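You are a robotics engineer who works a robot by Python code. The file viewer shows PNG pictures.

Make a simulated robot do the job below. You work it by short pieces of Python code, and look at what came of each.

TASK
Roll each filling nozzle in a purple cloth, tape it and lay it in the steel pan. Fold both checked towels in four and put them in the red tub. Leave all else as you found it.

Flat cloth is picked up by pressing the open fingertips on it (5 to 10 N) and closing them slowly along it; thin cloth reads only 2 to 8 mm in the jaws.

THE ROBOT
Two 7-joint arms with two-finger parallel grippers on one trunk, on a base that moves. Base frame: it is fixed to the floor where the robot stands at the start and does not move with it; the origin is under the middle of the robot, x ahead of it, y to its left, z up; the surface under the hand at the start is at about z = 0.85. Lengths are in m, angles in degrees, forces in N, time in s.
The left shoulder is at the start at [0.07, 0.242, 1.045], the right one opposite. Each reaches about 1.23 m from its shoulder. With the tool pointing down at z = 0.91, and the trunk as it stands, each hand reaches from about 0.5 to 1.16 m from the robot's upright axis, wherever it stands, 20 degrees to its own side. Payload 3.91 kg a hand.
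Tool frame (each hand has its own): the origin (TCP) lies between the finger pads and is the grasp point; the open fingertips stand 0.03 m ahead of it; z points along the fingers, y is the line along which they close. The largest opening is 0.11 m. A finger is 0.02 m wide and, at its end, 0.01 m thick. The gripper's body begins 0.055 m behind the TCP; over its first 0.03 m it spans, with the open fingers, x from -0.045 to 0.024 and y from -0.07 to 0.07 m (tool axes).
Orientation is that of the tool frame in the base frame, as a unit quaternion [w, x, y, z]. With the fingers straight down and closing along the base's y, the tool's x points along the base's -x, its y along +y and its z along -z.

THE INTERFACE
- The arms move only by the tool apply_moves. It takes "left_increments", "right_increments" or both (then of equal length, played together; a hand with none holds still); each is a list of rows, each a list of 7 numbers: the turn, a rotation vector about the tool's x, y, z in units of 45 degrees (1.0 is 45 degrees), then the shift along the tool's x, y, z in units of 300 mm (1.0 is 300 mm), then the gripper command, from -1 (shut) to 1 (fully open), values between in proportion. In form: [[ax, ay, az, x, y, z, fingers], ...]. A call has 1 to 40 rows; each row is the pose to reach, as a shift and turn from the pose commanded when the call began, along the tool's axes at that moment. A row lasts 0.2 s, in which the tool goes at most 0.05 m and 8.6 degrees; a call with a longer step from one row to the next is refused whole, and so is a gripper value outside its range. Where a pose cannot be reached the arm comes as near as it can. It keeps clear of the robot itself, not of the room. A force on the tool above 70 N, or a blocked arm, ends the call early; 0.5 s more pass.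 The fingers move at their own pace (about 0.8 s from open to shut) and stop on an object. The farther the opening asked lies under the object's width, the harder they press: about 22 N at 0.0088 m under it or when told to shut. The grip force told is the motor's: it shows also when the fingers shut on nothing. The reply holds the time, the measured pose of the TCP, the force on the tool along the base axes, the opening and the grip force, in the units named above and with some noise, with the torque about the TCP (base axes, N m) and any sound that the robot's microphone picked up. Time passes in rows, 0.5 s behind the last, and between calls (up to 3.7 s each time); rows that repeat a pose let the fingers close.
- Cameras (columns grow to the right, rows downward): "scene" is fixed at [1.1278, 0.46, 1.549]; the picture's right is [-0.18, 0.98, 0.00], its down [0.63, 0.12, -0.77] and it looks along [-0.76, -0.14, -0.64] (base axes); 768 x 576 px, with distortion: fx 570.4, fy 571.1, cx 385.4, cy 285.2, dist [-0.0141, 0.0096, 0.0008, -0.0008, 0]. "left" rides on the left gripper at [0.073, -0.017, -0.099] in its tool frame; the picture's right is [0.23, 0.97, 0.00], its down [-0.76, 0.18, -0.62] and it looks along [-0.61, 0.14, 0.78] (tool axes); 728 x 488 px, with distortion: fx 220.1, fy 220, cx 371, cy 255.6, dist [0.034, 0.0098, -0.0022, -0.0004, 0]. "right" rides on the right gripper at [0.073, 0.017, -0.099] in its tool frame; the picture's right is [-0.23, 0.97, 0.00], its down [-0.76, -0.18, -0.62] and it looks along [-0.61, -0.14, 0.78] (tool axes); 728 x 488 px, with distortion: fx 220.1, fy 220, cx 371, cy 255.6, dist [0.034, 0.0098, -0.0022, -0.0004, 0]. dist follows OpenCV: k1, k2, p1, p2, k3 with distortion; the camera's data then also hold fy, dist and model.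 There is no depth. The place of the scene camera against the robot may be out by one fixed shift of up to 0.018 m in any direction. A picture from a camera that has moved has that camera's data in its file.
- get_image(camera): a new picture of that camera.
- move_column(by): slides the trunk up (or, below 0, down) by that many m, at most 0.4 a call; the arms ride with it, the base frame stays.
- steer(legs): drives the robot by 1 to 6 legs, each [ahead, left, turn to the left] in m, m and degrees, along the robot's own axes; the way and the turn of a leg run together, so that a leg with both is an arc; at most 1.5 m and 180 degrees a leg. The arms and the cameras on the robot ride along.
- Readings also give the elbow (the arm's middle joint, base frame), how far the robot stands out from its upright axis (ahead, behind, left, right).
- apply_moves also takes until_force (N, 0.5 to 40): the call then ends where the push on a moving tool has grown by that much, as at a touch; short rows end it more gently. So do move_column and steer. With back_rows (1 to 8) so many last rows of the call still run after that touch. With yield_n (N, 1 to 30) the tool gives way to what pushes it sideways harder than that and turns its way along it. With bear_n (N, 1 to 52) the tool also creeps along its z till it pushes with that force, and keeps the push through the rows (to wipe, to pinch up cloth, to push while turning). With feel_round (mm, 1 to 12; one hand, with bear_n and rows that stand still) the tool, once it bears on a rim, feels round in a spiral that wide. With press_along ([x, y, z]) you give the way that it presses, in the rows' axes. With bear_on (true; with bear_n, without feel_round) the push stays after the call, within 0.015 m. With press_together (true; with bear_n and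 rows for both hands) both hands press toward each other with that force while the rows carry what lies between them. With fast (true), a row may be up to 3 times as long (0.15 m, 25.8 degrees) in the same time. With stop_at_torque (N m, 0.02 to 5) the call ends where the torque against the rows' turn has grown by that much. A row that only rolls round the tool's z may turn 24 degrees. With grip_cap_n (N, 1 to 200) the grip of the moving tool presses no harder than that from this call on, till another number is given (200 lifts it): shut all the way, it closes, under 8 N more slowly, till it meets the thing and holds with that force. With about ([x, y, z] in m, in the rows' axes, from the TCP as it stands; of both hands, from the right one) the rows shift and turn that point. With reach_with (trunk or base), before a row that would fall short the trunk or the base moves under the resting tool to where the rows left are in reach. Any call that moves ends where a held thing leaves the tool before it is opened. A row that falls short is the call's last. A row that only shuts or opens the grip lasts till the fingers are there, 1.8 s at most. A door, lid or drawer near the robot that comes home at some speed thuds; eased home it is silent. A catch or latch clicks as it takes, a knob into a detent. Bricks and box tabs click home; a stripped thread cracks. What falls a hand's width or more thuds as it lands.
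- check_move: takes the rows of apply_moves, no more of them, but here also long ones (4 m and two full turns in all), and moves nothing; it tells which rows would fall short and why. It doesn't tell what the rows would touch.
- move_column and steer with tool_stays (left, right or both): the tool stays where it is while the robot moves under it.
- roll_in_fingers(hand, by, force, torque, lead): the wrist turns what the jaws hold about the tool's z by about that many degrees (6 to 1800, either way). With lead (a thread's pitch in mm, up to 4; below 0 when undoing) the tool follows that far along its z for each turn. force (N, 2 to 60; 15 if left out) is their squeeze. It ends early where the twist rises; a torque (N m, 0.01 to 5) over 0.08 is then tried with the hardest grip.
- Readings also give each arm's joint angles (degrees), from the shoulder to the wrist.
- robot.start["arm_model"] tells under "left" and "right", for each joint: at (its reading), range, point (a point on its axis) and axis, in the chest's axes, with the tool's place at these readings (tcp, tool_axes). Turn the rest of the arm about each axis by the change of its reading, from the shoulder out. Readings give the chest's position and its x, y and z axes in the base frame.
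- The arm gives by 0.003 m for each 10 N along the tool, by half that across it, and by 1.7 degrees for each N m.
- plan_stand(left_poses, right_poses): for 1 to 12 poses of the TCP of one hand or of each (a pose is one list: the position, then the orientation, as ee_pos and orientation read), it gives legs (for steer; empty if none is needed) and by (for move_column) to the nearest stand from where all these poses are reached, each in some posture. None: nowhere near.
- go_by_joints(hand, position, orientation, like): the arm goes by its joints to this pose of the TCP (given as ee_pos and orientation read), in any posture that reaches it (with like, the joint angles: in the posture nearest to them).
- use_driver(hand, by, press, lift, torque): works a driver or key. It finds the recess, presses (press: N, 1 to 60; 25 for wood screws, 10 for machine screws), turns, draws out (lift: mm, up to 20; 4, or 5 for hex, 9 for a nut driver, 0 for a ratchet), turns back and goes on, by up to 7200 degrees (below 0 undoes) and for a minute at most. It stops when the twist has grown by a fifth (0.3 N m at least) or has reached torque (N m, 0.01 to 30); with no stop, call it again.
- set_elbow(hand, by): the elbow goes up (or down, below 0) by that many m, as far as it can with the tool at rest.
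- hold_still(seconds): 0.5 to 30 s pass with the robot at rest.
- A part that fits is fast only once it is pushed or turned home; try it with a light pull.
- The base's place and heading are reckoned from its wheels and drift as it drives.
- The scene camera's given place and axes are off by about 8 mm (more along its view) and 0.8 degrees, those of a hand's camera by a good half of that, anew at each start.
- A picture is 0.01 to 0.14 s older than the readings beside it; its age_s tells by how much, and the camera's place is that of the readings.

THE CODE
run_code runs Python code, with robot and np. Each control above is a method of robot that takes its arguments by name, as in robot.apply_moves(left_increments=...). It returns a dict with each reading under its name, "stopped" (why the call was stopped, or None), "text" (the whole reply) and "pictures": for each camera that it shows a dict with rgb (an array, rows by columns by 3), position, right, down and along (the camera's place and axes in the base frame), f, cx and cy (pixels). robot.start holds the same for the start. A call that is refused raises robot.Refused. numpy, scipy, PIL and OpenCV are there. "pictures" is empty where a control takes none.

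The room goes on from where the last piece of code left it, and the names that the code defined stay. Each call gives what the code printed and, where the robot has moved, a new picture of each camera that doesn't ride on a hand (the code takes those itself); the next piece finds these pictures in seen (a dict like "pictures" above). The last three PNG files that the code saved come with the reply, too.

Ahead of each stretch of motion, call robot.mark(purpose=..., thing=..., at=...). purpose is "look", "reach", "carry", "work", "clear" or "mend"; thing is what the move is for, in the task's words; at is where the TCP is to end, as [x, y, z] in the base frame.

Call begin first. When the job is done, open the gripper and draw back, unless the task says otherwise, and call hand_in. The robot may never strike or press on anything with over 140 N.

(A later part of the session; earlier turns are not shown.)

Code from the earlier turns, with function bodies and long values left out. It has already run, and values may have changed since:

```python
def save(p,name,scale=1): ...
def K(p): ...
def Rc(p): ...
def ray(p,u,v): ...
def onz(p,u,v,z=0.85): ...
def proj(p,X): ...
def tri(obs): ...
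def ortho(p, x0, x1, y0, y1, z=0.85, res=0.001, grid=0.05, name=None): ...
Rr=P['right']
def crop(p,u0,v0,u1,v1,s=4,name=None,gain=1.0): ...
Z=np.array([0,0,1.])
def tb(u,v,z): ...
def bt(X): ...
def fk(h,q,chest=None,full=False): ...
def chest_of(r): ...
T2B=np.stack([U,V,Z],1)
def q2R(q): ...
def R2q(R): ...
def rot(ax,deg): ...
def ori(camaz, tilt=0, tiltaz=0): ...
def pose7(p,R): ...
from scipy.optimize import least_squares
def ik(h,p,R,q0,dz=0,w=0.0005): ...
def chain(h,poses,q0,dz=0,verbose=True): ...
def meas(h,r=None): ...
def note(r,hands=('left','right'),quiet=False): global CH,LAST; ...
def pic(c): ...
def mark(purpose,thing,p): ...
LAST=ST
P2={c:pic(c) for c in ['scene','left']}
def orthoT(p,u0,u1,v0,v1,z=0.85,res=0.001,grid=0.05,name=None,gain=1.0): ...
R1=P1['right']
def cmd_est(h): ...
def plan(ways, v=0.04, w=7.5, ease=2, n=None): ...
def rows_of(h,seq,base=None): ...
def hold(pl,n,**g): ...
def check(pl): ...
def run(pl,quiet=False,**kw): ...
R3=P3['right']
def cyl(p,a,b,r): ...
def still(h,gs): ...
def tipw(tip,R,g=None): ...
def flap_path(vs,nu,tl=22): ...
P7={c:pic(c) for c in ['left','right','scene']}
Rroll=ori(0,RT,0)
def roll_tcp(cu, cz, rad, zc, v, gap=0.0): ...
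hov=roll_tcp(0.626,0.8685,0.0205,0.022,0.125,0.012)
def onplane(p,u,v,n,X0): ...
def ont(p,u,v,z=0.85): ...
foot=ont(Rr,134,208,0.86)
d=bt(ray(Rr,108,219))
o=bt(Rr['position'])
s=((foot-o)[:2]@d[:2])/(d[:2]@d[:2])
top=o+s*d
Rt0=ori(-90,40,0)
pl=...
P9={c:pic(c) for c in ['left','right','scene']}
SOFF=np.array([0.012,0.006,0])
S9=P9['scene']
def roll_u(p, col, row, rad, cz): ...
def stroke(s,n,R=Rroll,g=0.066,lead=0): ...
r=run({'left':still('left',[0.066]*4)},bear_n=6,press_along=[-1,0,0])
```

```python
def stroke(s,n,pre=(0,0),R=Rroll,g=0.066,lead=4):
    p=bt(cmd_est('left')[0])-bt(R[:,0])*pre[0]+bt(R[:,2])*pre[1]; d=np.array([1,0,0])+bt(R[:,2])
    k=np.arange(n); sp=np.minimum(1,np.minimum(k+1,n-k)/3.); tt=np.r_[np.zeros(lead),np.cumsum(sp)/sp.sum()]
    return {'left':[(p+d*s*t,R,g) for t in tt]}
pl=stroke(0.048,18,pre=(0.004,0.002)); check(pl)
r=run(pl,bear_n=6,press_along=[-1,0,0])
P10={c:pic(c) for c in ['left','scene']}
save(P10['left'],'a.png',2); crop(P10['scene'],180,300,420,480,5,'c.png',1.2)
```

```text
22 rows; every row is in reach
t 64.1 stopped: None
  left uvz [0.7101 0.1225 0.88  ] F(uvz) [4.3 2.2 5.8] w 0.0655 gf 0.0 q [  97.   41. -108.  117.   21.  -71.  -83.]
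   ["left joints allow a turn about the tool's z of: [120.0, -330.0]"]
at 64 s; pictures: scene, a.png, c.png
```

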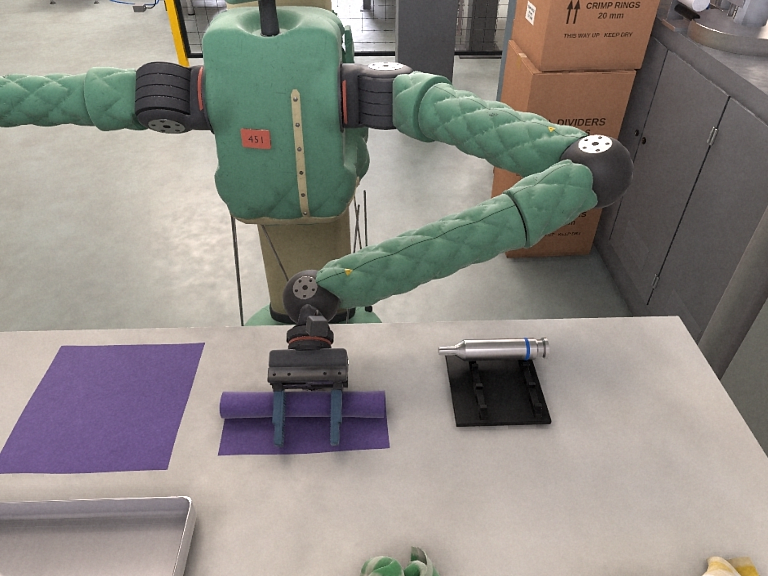

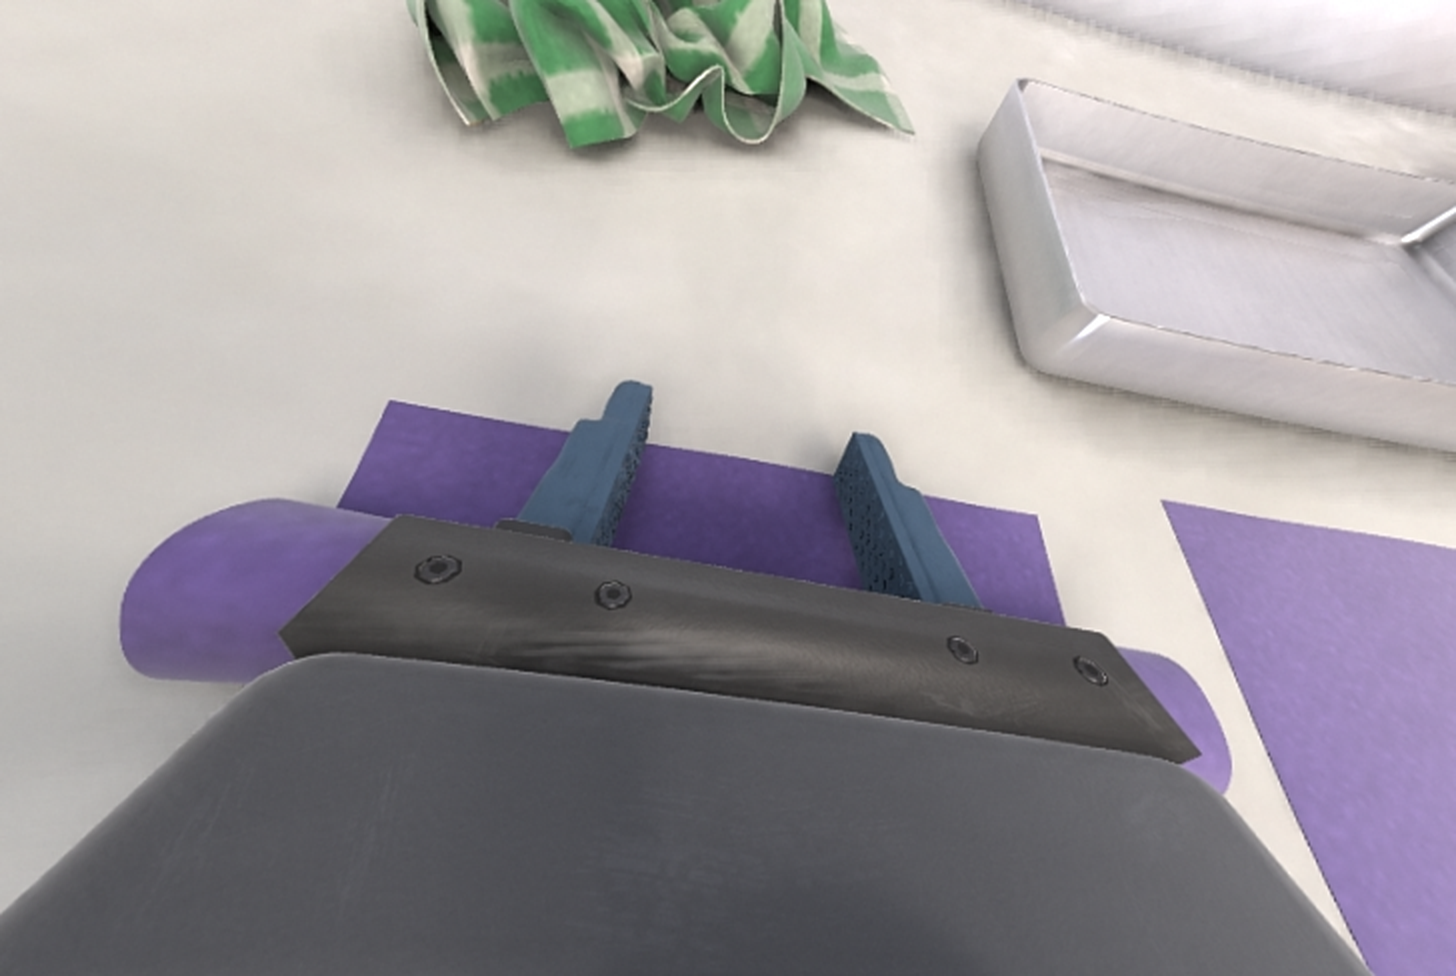

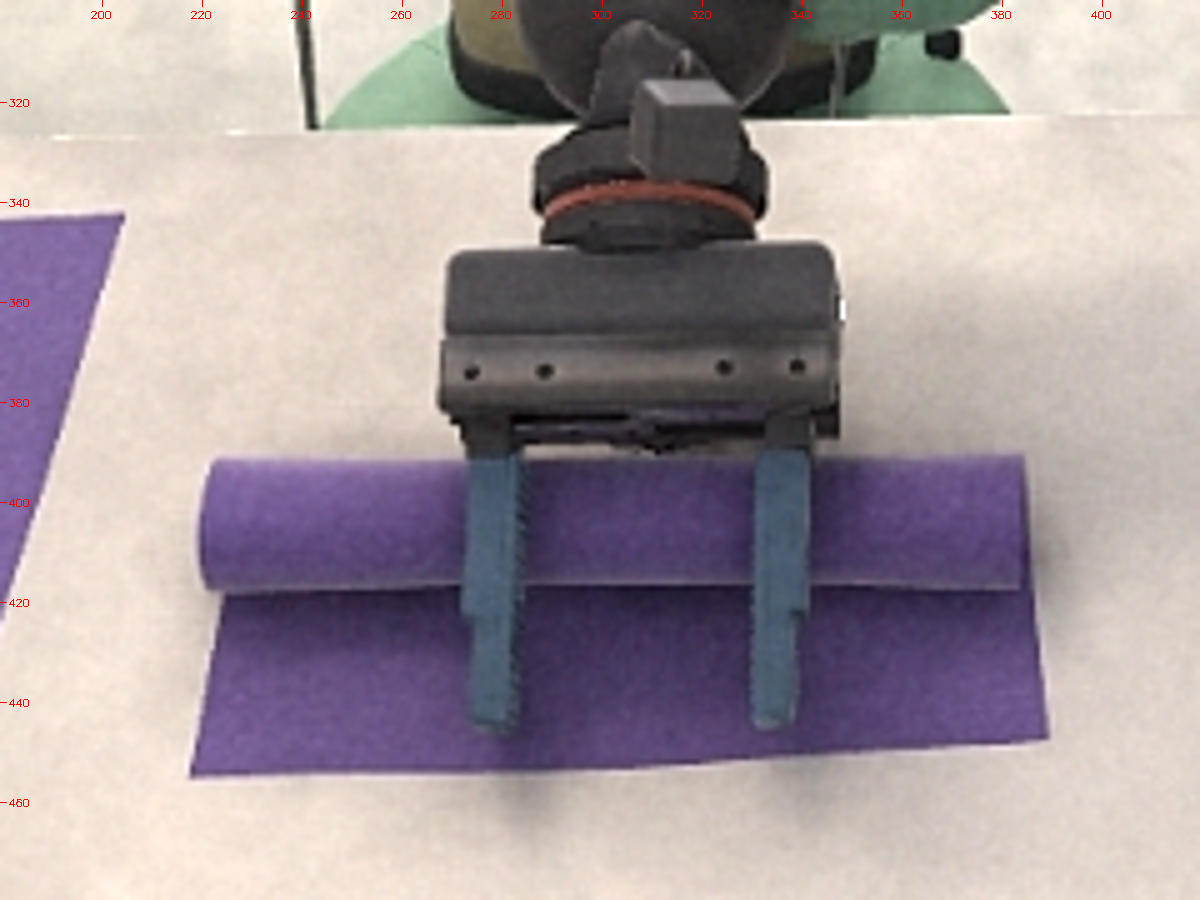

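```python
R9=P9['right']
crop(R9,290,60,420,210,8,'a.png',1.3)
S10=P10['scene']
print(roll_u(S10,310,391,0.0195,0.8685),roll_u(S10,370,390.6,0.0195,0.8685), ont(S10,218,454.5)+SOFF, ont(S10,389,447)+SOFF)
for nm,o in dict(plateL_top=[(Rr,58,215),(R9,375,195)],plateR_top=[(Rr,12,259),(R9,336,83)]).items():
    X,e=tri(o); print(nm,bt(X),e)
```

```text
0.6692206021235892 0.6712077381840812 [ 0.7393 -0.0047  0.85  ] [0.7343 0.2371 0.85  ]
plateL_top [ 0.6302 -0.4759  0.933 ] [0.0002, 0.0002]
plateR_top [ 0.646  -0.595   0.9336] [0.0004, 0.0004]
at 64 s; pictures: a.png
```

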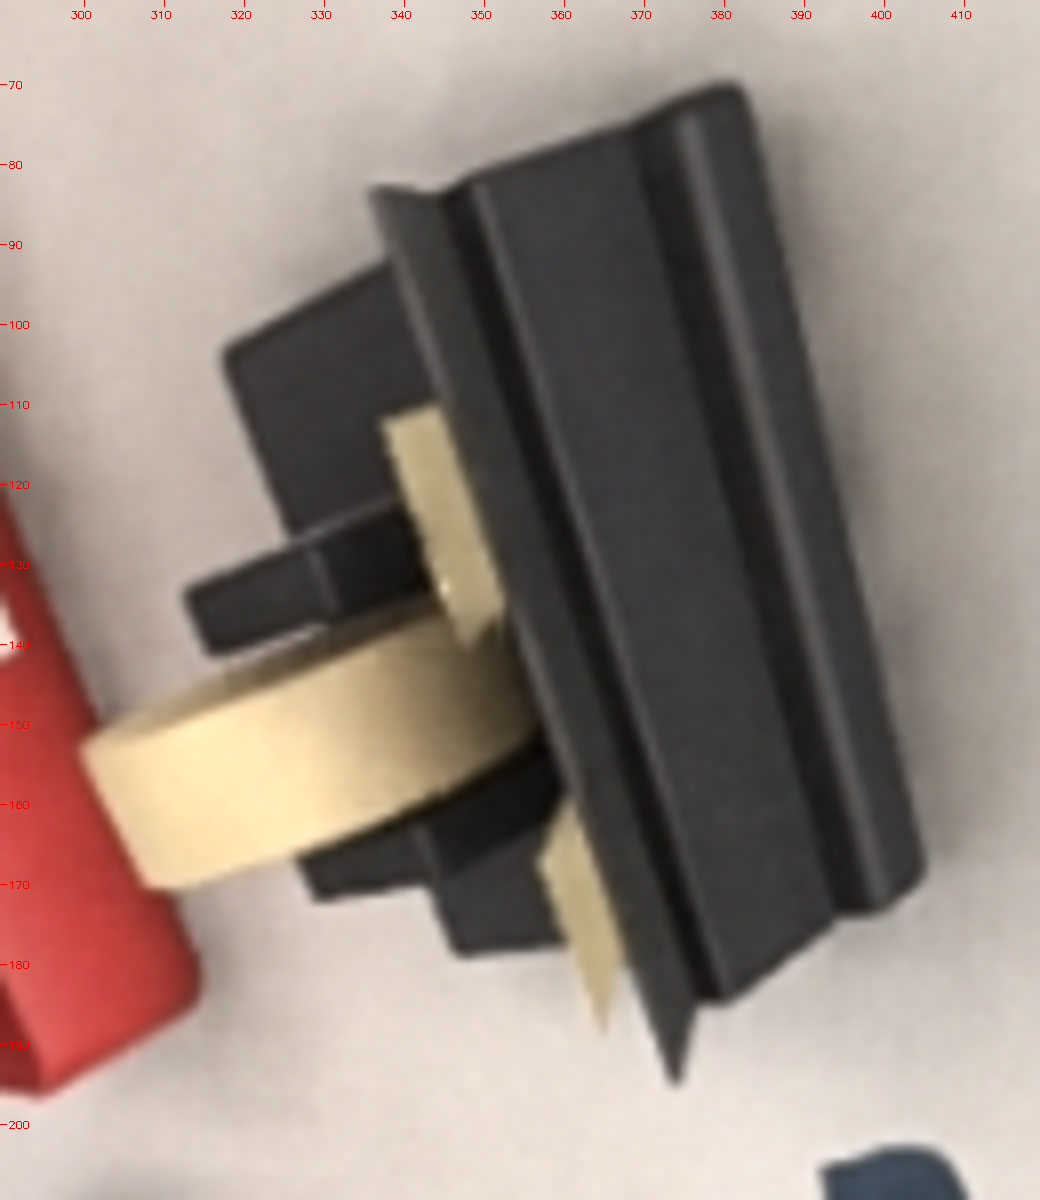

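```python
A=np.array([0.6302,-0.4759,0.9333]);B=np.array([0.646,-0.595,0.9333]); e_=(B-A)/np.linalg.norm(B-A); f_=np.array([-e_[1],e_[0],0]); print('stand fwd',f_,np.degrees(np.arctan2(f_[1],f_[0])))
def sp(par,y,l):
    al=np.radians(par[0]); return A+e_*y+(-f_*np.cos(al)+Z*np.sin(al))*l
def pj(p,X): return proj(p,np.atleast_2d(X)@T2B.T)
def res(par):
    al,y0,y1,w,L,l0=par; out=[]
    for y,l,p,uv in [(y0-w/2,l0,Rr,(80,225.7)),(y0+w/2,l0,Rr,(70.5,235)),(y1-w/2,l0,Rr,(60.5,243)),(y1+w/2,l0,Rr,(51.5,251)),
                     (y0-w/2,L,R9,(365.3,189)),(y0+w/2,L,R9,(356.3,167)),(y1-w/2,L,R9,(348,141)),(y1+w/2,L,R9,(337.3,112)),
                     (y0-w/2,0,Rr,(47.5,225.5)),(y0+w/2,0,Rr,(37,235)),(y1-w/2,0,Rr,(27.5,244)),(y1+w/2,0,Rr,(17.5,253)),(0,0,Rr,(58,215)),(0.12,0,Rr,(12,259))]:
        out+=list(pj(p,sp(par,y,l))[0]-uv)
    return out
s=least_squares(res,[50,0.035,0.085,0.02,0.05,-0.02],x_scale=[10,.01,.01,.01,.01,.01]); print(s.x,np.round(s.fun,1))
TP=s.x
for y in TP[1:3]: print(sp(TP,y,TP[4]),sp(TP,y,TP[5]),pj(Rr,sp(TP,y,TP[4])))
```

```text
stand fwd [0.9913 0.1315 0.    ] 7.5568264578431075
[52.4484  0.0375  0.086   0.0242  0.0509 -0.0206] [-1.   0.5 -0.6 -0.3  0.5 -0.1  1.  -0.3 -0.2  0.3  0.5 -0.5 -0.6 -0.5 -0.6 -1.3  0.1 -0.3  1.2 -0.5  1.6 -0.7  2.8 -1.2 -0.3  0.   0.6  0.1]
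[ 0.6044 -0.5171  0.9737] [ 0.6476 -0.5114  0.917 ] [[-72.4527 227.3395]]
[ 0.6107 -0.5652  0.9737] [ 0.654  -0.5595  0.917 ] [[-91.0412 250.0668]]
at 64 s; pictures: none, as the robot has not moved
```

```python
Rroll=ori(0,70,0); zr=bt(Rroll[:,2]); xr=bt(Rroll[:,0])
def restroke(cu,cz,rad,v,g=0.066,zc=0.026):
    p=bt(meas('left')[0])
    a=roll_tcp(cu,cz,rad,zc,v,0.0015)
    return plan({'left':[(p+xr*0.011-zr*0.004,None,g),(a+xr*0.009+zr*0.006,Rroll,g),(a,Rroll,g)]},v=[0.012,0.025,0.008],ease=1)
pl=restroke(0.667,0.870,0.0195,0.125); check(pl)
mark('work','purple cloth',T2B@(pl['left'][-1][0]+0.055*(zr+[1,0,0])))
run(pl)
sA=pic('scene'); print(roll_u(sA,370,390.6,0.0195,0.8685))
pl=stroke(0.055,18,R=Rroll,lead=3)
r=run(pl,bear_n=6,press_along=[-1,0,0])
P11={c:pic(c) for c in ['left','scene']}
crop(sA,180,320,420,500,5,'b.png',1.2);save(P11['left'],'a.png',2); crop(P11['scene'],180,340,420,520,5,'c.png',1.2)
```

```text
6 rows; every row is in reach
t 66.3 stopped: None
  left uvz [0.6533 0.1281 0.9067] F(uvz) [ 2.5  2.3 -0.3] w 0.0655 gf 0.2 q [  97.   44. -107.  126.   14.  -78.  -80.]
   ["left joints allow a turn about the tool's z of: [120.0, -330.0]"]
0.6712077381840812
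t 70.9 stopped: None
  left uvz [0.7596 0.1272 0.8869] F(uvz) [4.8 2.1 7.9] w 0.0655 gf 0.0 q [  95.   40. -106.  111.   15.  -67.  -83.]
   ["left joints allow a turn about the tool's z of: [120.0, -320.0]"]
at 71 s; pictures: scene, b.png, a.png, c.png
```

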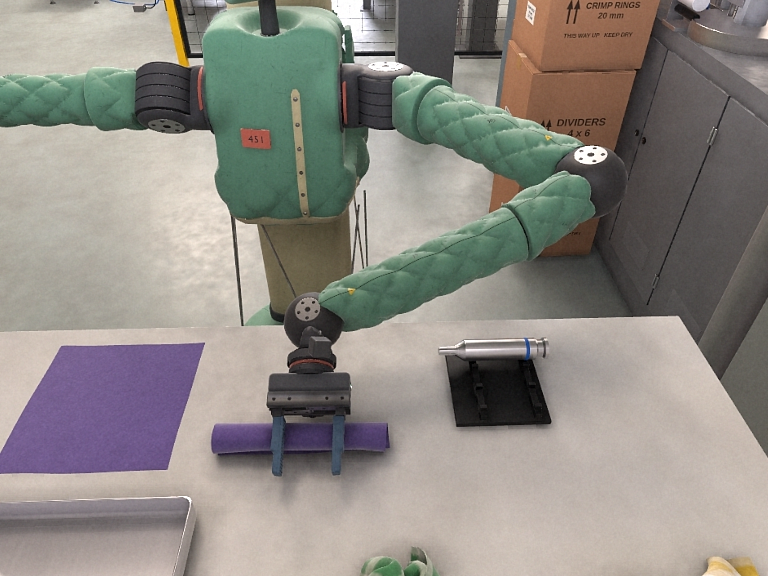

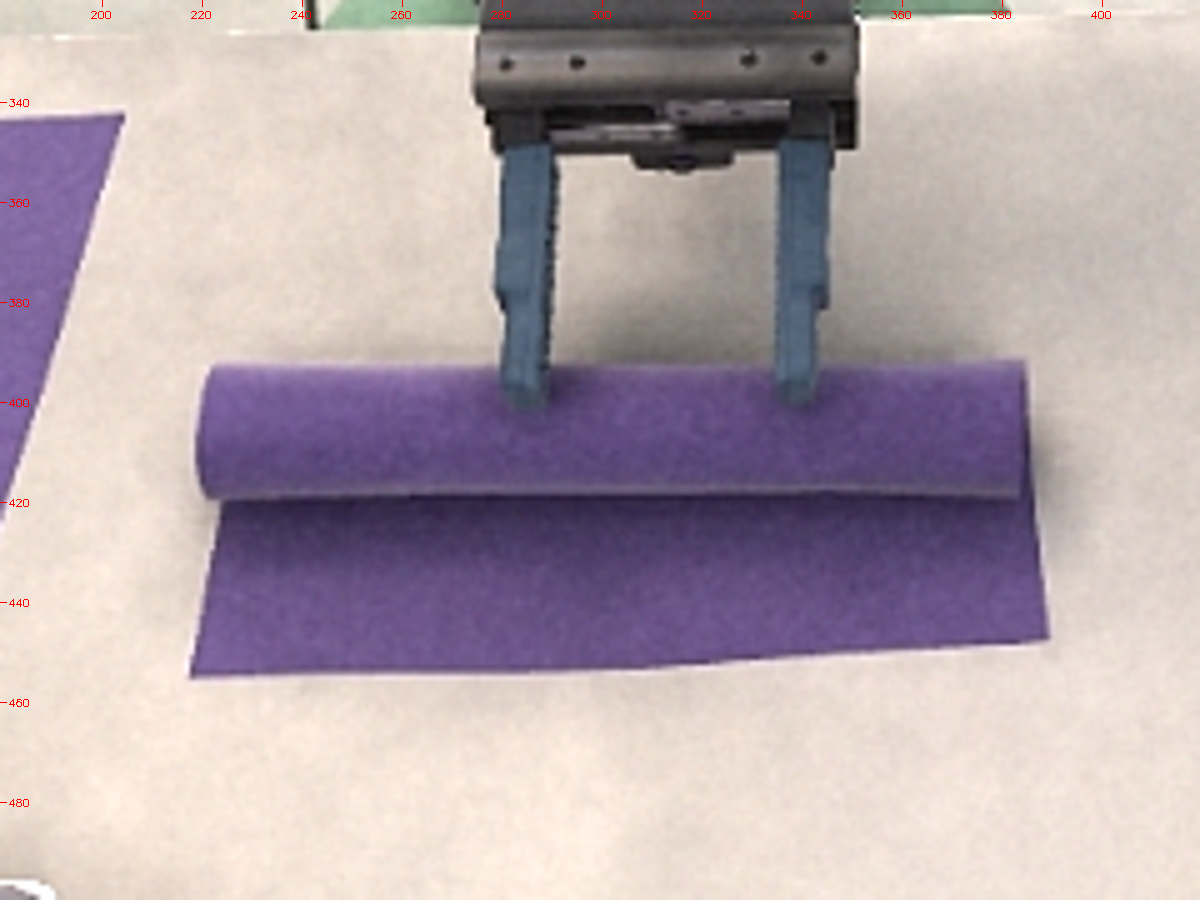

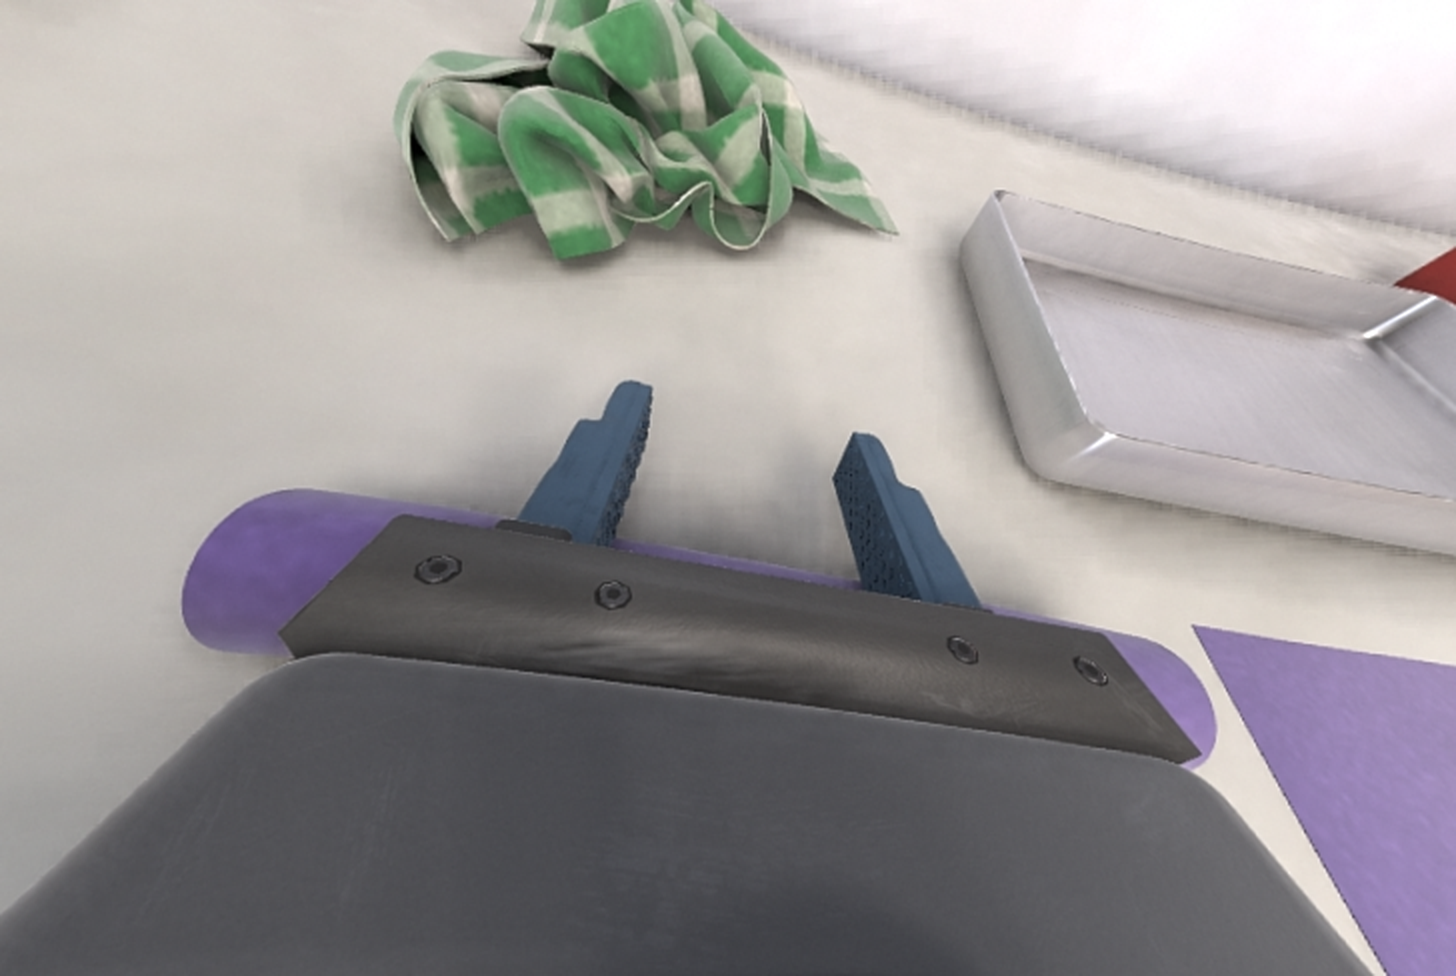

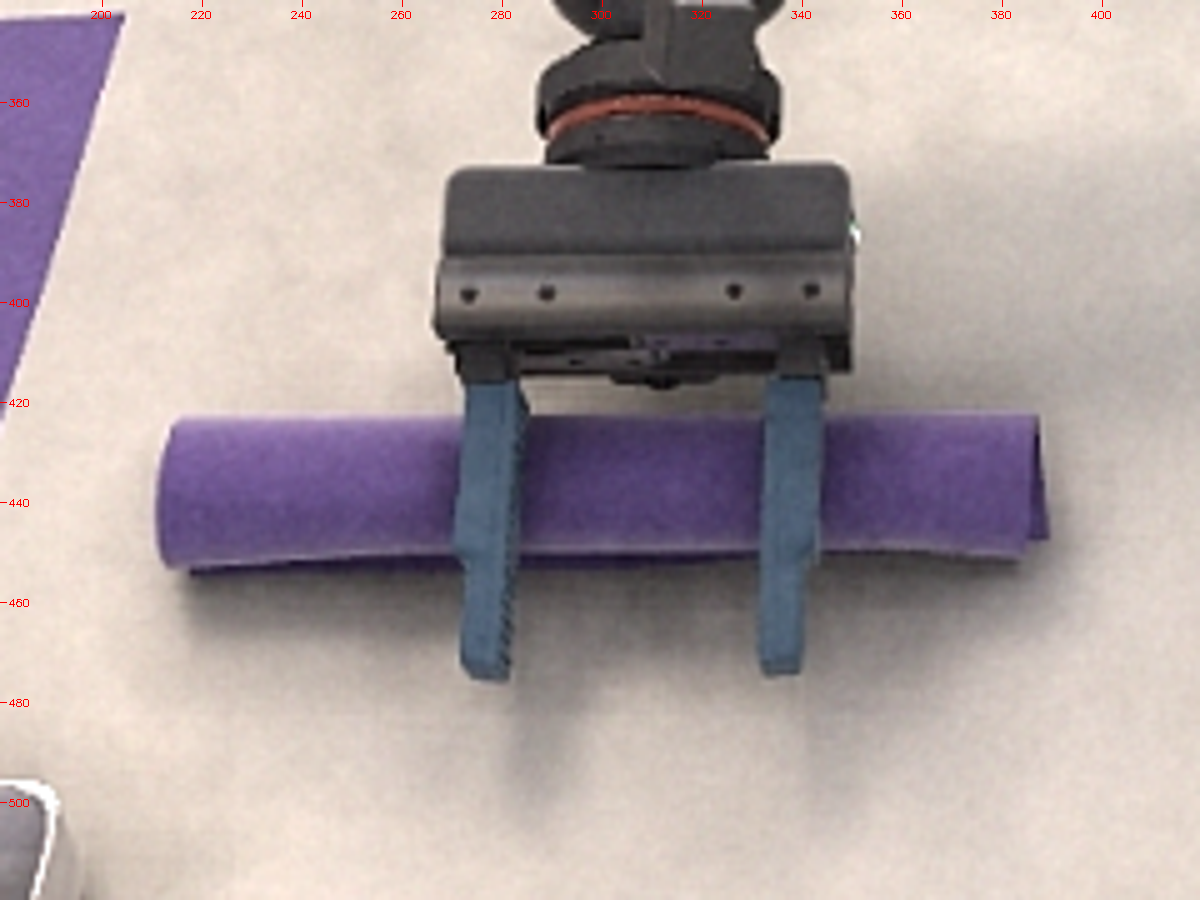

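```python
print(roll_u(P11['scene'],370,422.3,0.0205,0.870))
pl=restroke(0.7225,0.870,0.0195,0.125); check(pl)
mark('work','purple cloth',T2B@(pl['left'][-1][0]+0.057*(zr+[1,0,0])))
run(pl)
pl=stroke(0.057,19,R=Rroll,lead=3)
r=run(pl,bear_n=6,press_along=[-1,0,0])
P12={c:pic(c) for c in ['left','scene']}
save(P12['left'],'a.png',2); crop(P12['scene'],170,380,420,560,5,'c.png',1.2)
```

```text
0.7311179610480043
6 rows; every row is in reach
t 72.4 stopped: None
  left uvz [0.7086 0.1258 0.9063] F(uvz) [ 2.7  2.2 -0.3] w 0.0655 gf 0.1 q [  96.   42. -105.  118.   15.  -73.  -82.]
   ["left joints allow a turn about the tool's z of: [120.0, -320.0]"]
t 77.3 stopped: None
  left uvz [0.8146 0.1251 0.8816] F(uvz) [-0.8  1.1 12.4] w 0.0655 gf 0.1 q [  93.   37. -104.  103.   17.  -63.  -86.]
   ["left joints allow a turn about the tool's z of: [120.0, -300.0]"]
at 77 s; pictures: scene, a.png, c.png
```

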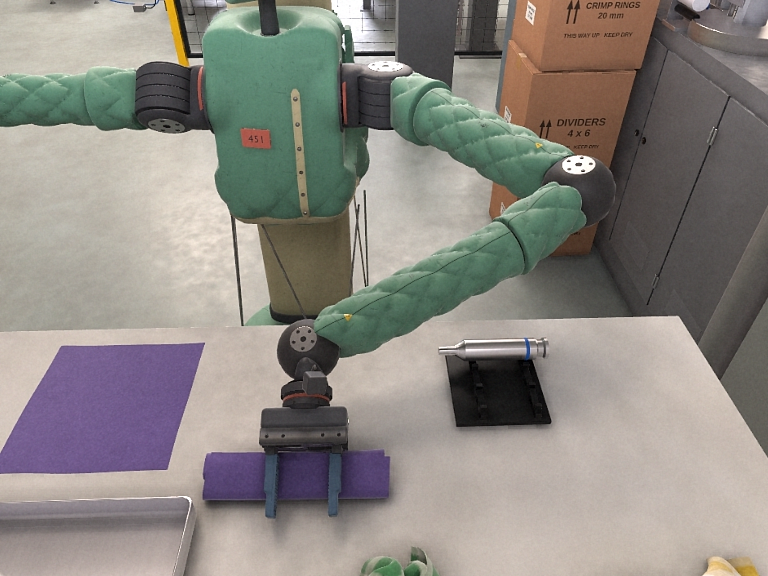

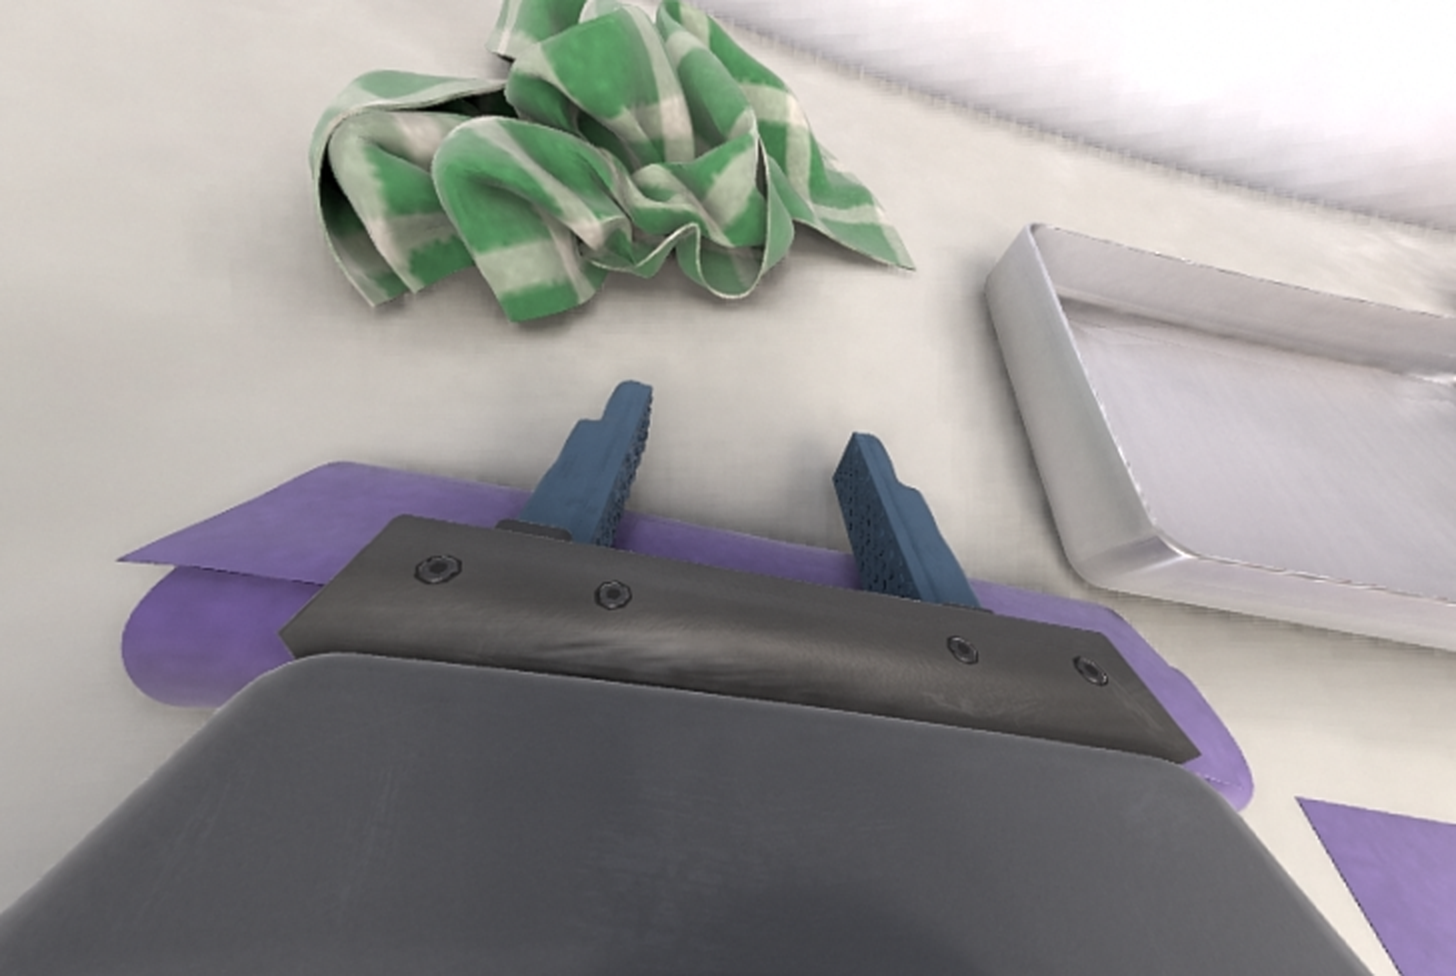

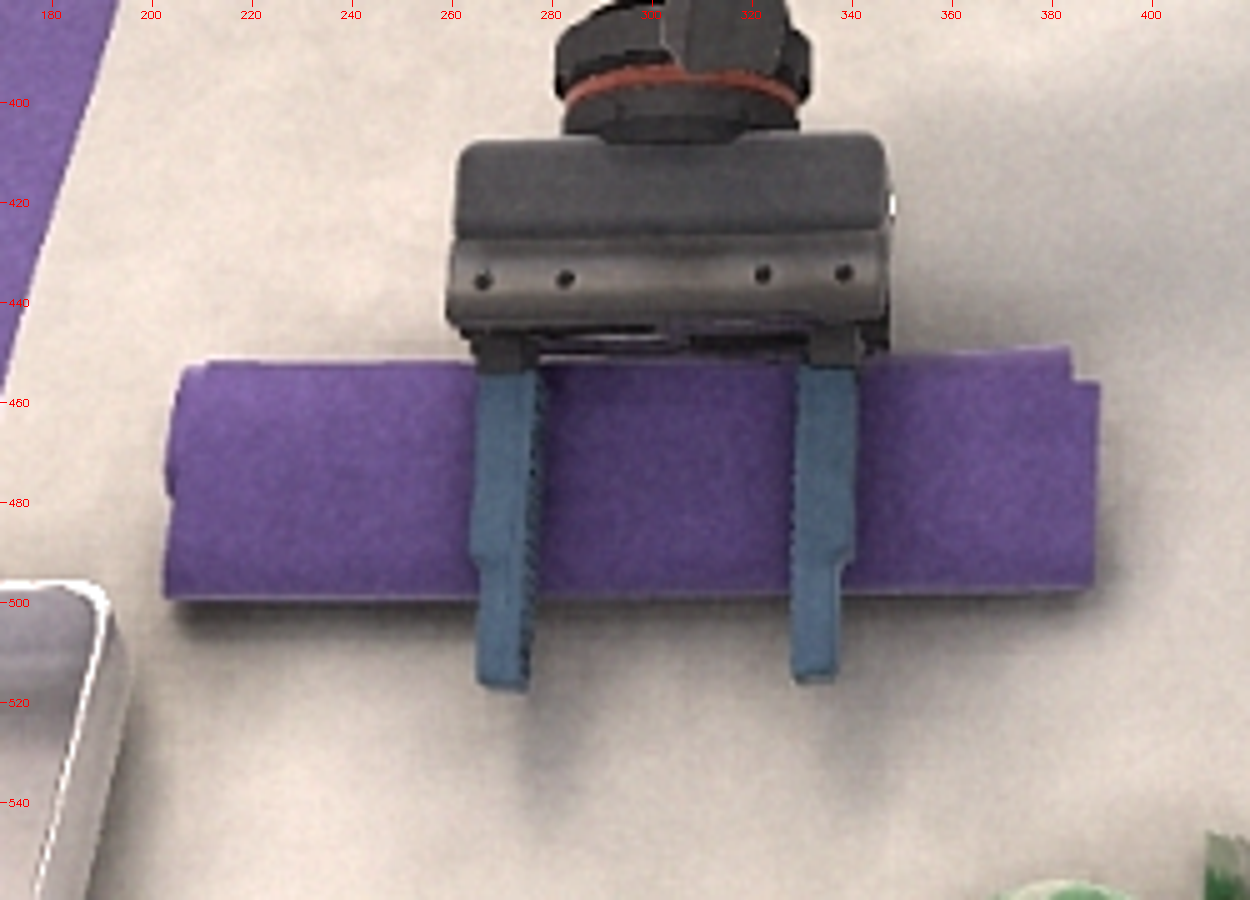

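```python
S12=P12['scene'];L12=P12['left']
def sc(p):
    q=dict(p); q['position']=np.array(p['position'])+T2B@SOFF; return q
print('edge corner',[(bt(X),e) for X,e in [tri([(sc(S12),389.7,456),(L12,59,279.5)])]])
print('roll u',[roll_u(S12,c,r_,0.0205,0.870) for c,r_ in [(215,451.5),(300,451.3),(375,449.3)]])
for z in (0.855,0.865,0.875): print('loop front',z,ont(sc(S12),300,499.5,z),ont(L12,370,263,z))
print('pan',ont(L12,540,290,0.848),ont(L12,493,145,0.848),[(bt(X),e) for X,e in [tri([(L12,585,274),(P9['left'],499,133),(sc(S12),190,497)])]])
crop(L12,40,200,240,370,6,'a.png',1.2); crop(L12,480,260,680,430,6,'b.png',1.2)
print(LAST['text'])
```

```text
edge corner [(array([0.7743, 0.2361, 0.8872]), [0.0007, 0.0007])]
roll u [np.float64(0.7726989160092055), np.float64(0.7758226781558138), np.float64(0.7757873213283913)]
loop front 0.855 [0.8143 0.1175 0.855 ] [0.8209 0.121  0.855 ]
loop front 0.865 [0.82  0.119 0.865] [0.8154 0.1227 0.865 ]
loop front 0.875 [0.8257 0.1204 0.875 ] [0.8099 0.1243 0.875 ]
pan [ 0.8278 -0.0192  0.848 ] [ 1.0179 -0.0177  0.848 ] [(array([ 0.8248, -0.0156,  0.8848]), [0.0013, 0.0007, 0.0015])]
t: 77.3
left_ee_pos: [0.7698, 0.2944, 0.8816]
left_orientation: [-0.061, 0.821, 0.089, 0.56]
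left_wrist_force: [-1.0, 0.9, 12.4]
left_ft_torque: [-0.19, 0.72, -0.19]
left_grip_width: 0.0655
left_grasp_force: 0.1
left_joint angles: [93.4, 37.3, -104.4, 103.1, 17.2, -62.9, -86.1]
left_elbow: [0.269, 0.626, 1.065]
right_ee_pos: [0.6093, -0.4006, 1.0691]
right_orientation: [-0.264, 0.731, -0.592, 0.211]
right_wrist_force: [-0.3, -0.3, 0.3]
right_ft_torque: [0.02, 0.0, 0.02]
right_grip_width: 0.0353
right_grasp_force: 0.0
right_joint angles: [137.6, 89.9, -116.0, 124.4, -100.6, 75.0, 126.3]
right_elbow: [0.144, -0.757, 1.062]
left joints allow a turn about the tool's z of: [120.0, -300.0]
trunk travel left (down, up): [-0.492, 0.448]
robot x, y, heading: [-0.1221, -0.0148, 12.3]
stands out: [0.97, 0.27, 0.63, 0.87]
chest position: [-0.1185, -0.0161, 1.0469]
chest axes: [[0.9771, 0.2129, -0.0062], [-0.2129, 0.9771, 0.0028], [0.0066, -0.0014, 1.0]]
at 77 s; pictures: a.png, b.png
```

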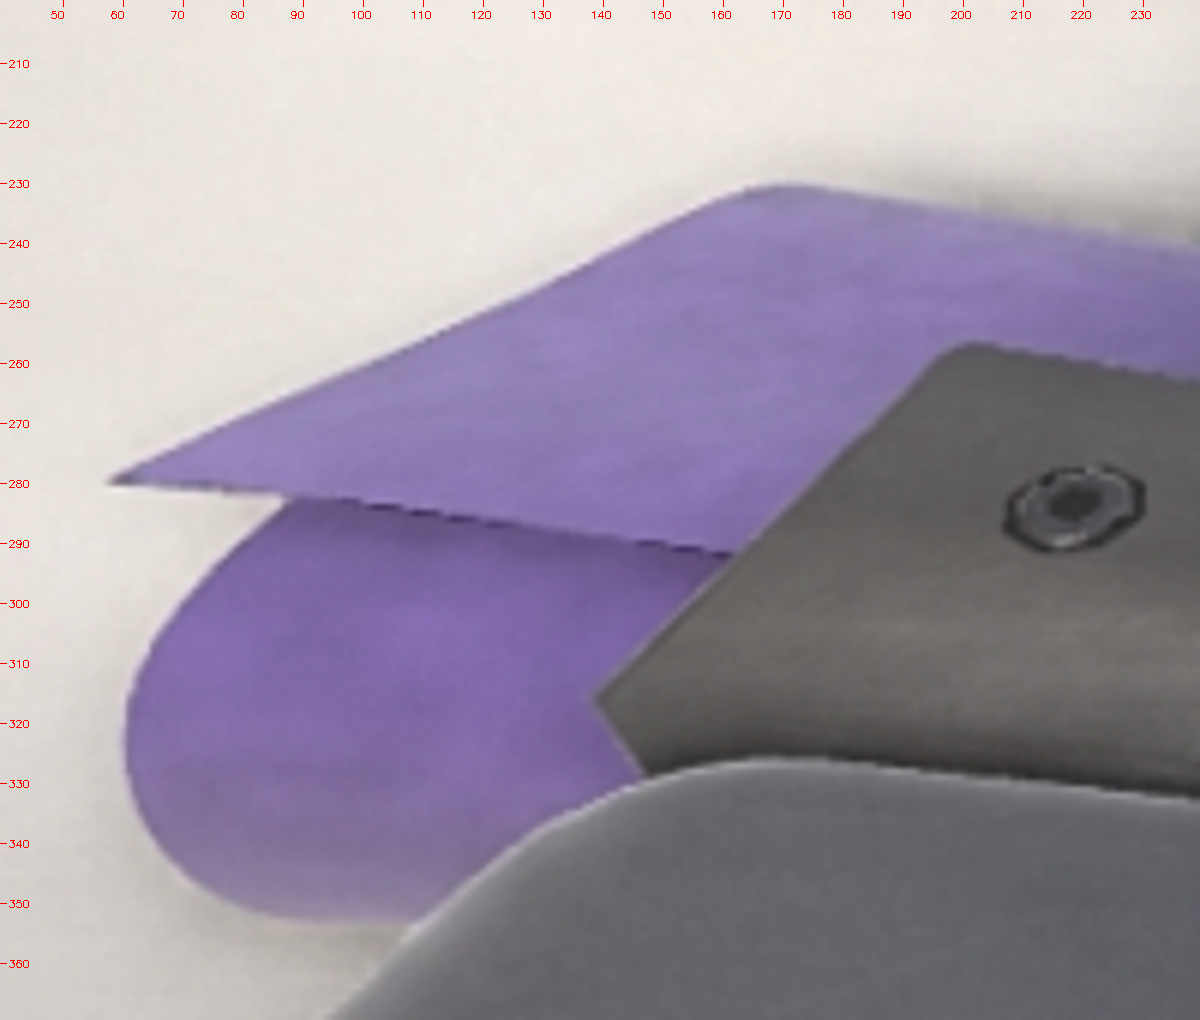

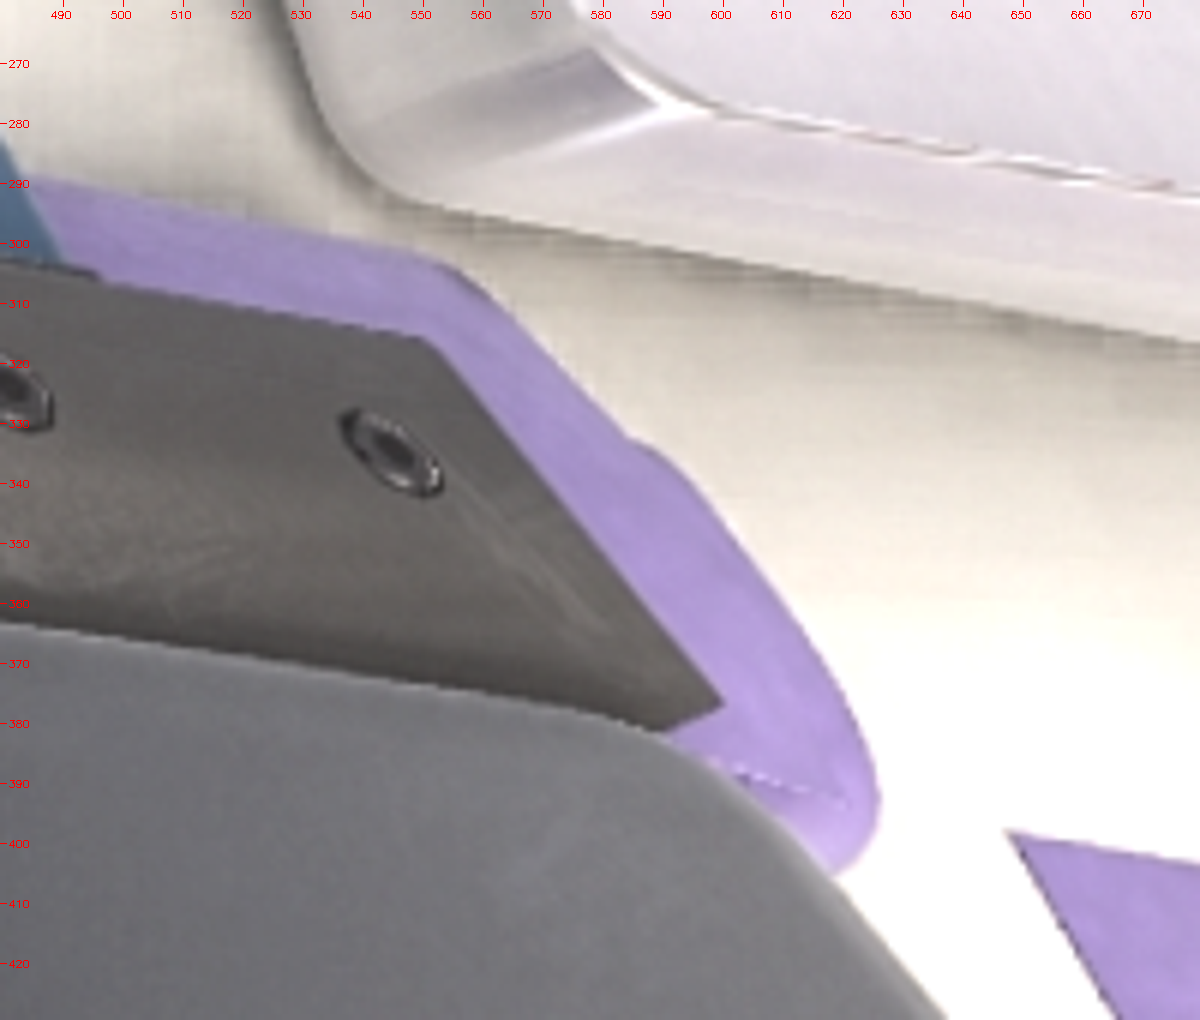

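```python
mark('mend','purple cloth',tb(0.768,0.125,0.93))
r=run(stroke(-0.006,5,R=Rroll,lead=1),bear_n=4,press_along=[-1,0,0])
p=bt(meas('left')[0])
pl=plan({'left':[(p+xr*0.015,None,0.066),([0.785,0.125,0.935],ori(20,50,0),0.055),([0.77,0.125,0.955],ori(65,15,0),0.04),([0.768,0.125,0.94],ori(90),0.035)]},v=[0.01,0.03,0.03,0.02])
check(pl); run(pl)
P13={c:pic(c) for c in ['left','scene']}
save(P13['left'],'a.png',2); crop(P13['scene'],170,380,420,560,5,'c.png',1.2)
```

```text
t 79.0 stopped: None
  left uvz [0.8066 0.1255 0.8851] F(uvz) [3.2 2.8 1.7] w 0.0655 gf 0.0 q [  93.   38. -104.  105.   14.  -64.  -85.]
   ["left joints allow a turn about the tool's z of: [120.0, -300.0]"]
19 rows; every row is in reach
t 83.5 stopped: None
  left uvz [0.7682 0.1256 0.94  ] F(uvz) [-0.1 -0.1 -0.1] w 0.0344 gf 0.1 q [ 93.  31. -84.  83.  91. -97. -38.]
   ["left joints allow a turn about the tool's z of: [130.0, -210.0]"]
at 84 s; pictures: scene, a.png, c.png
```

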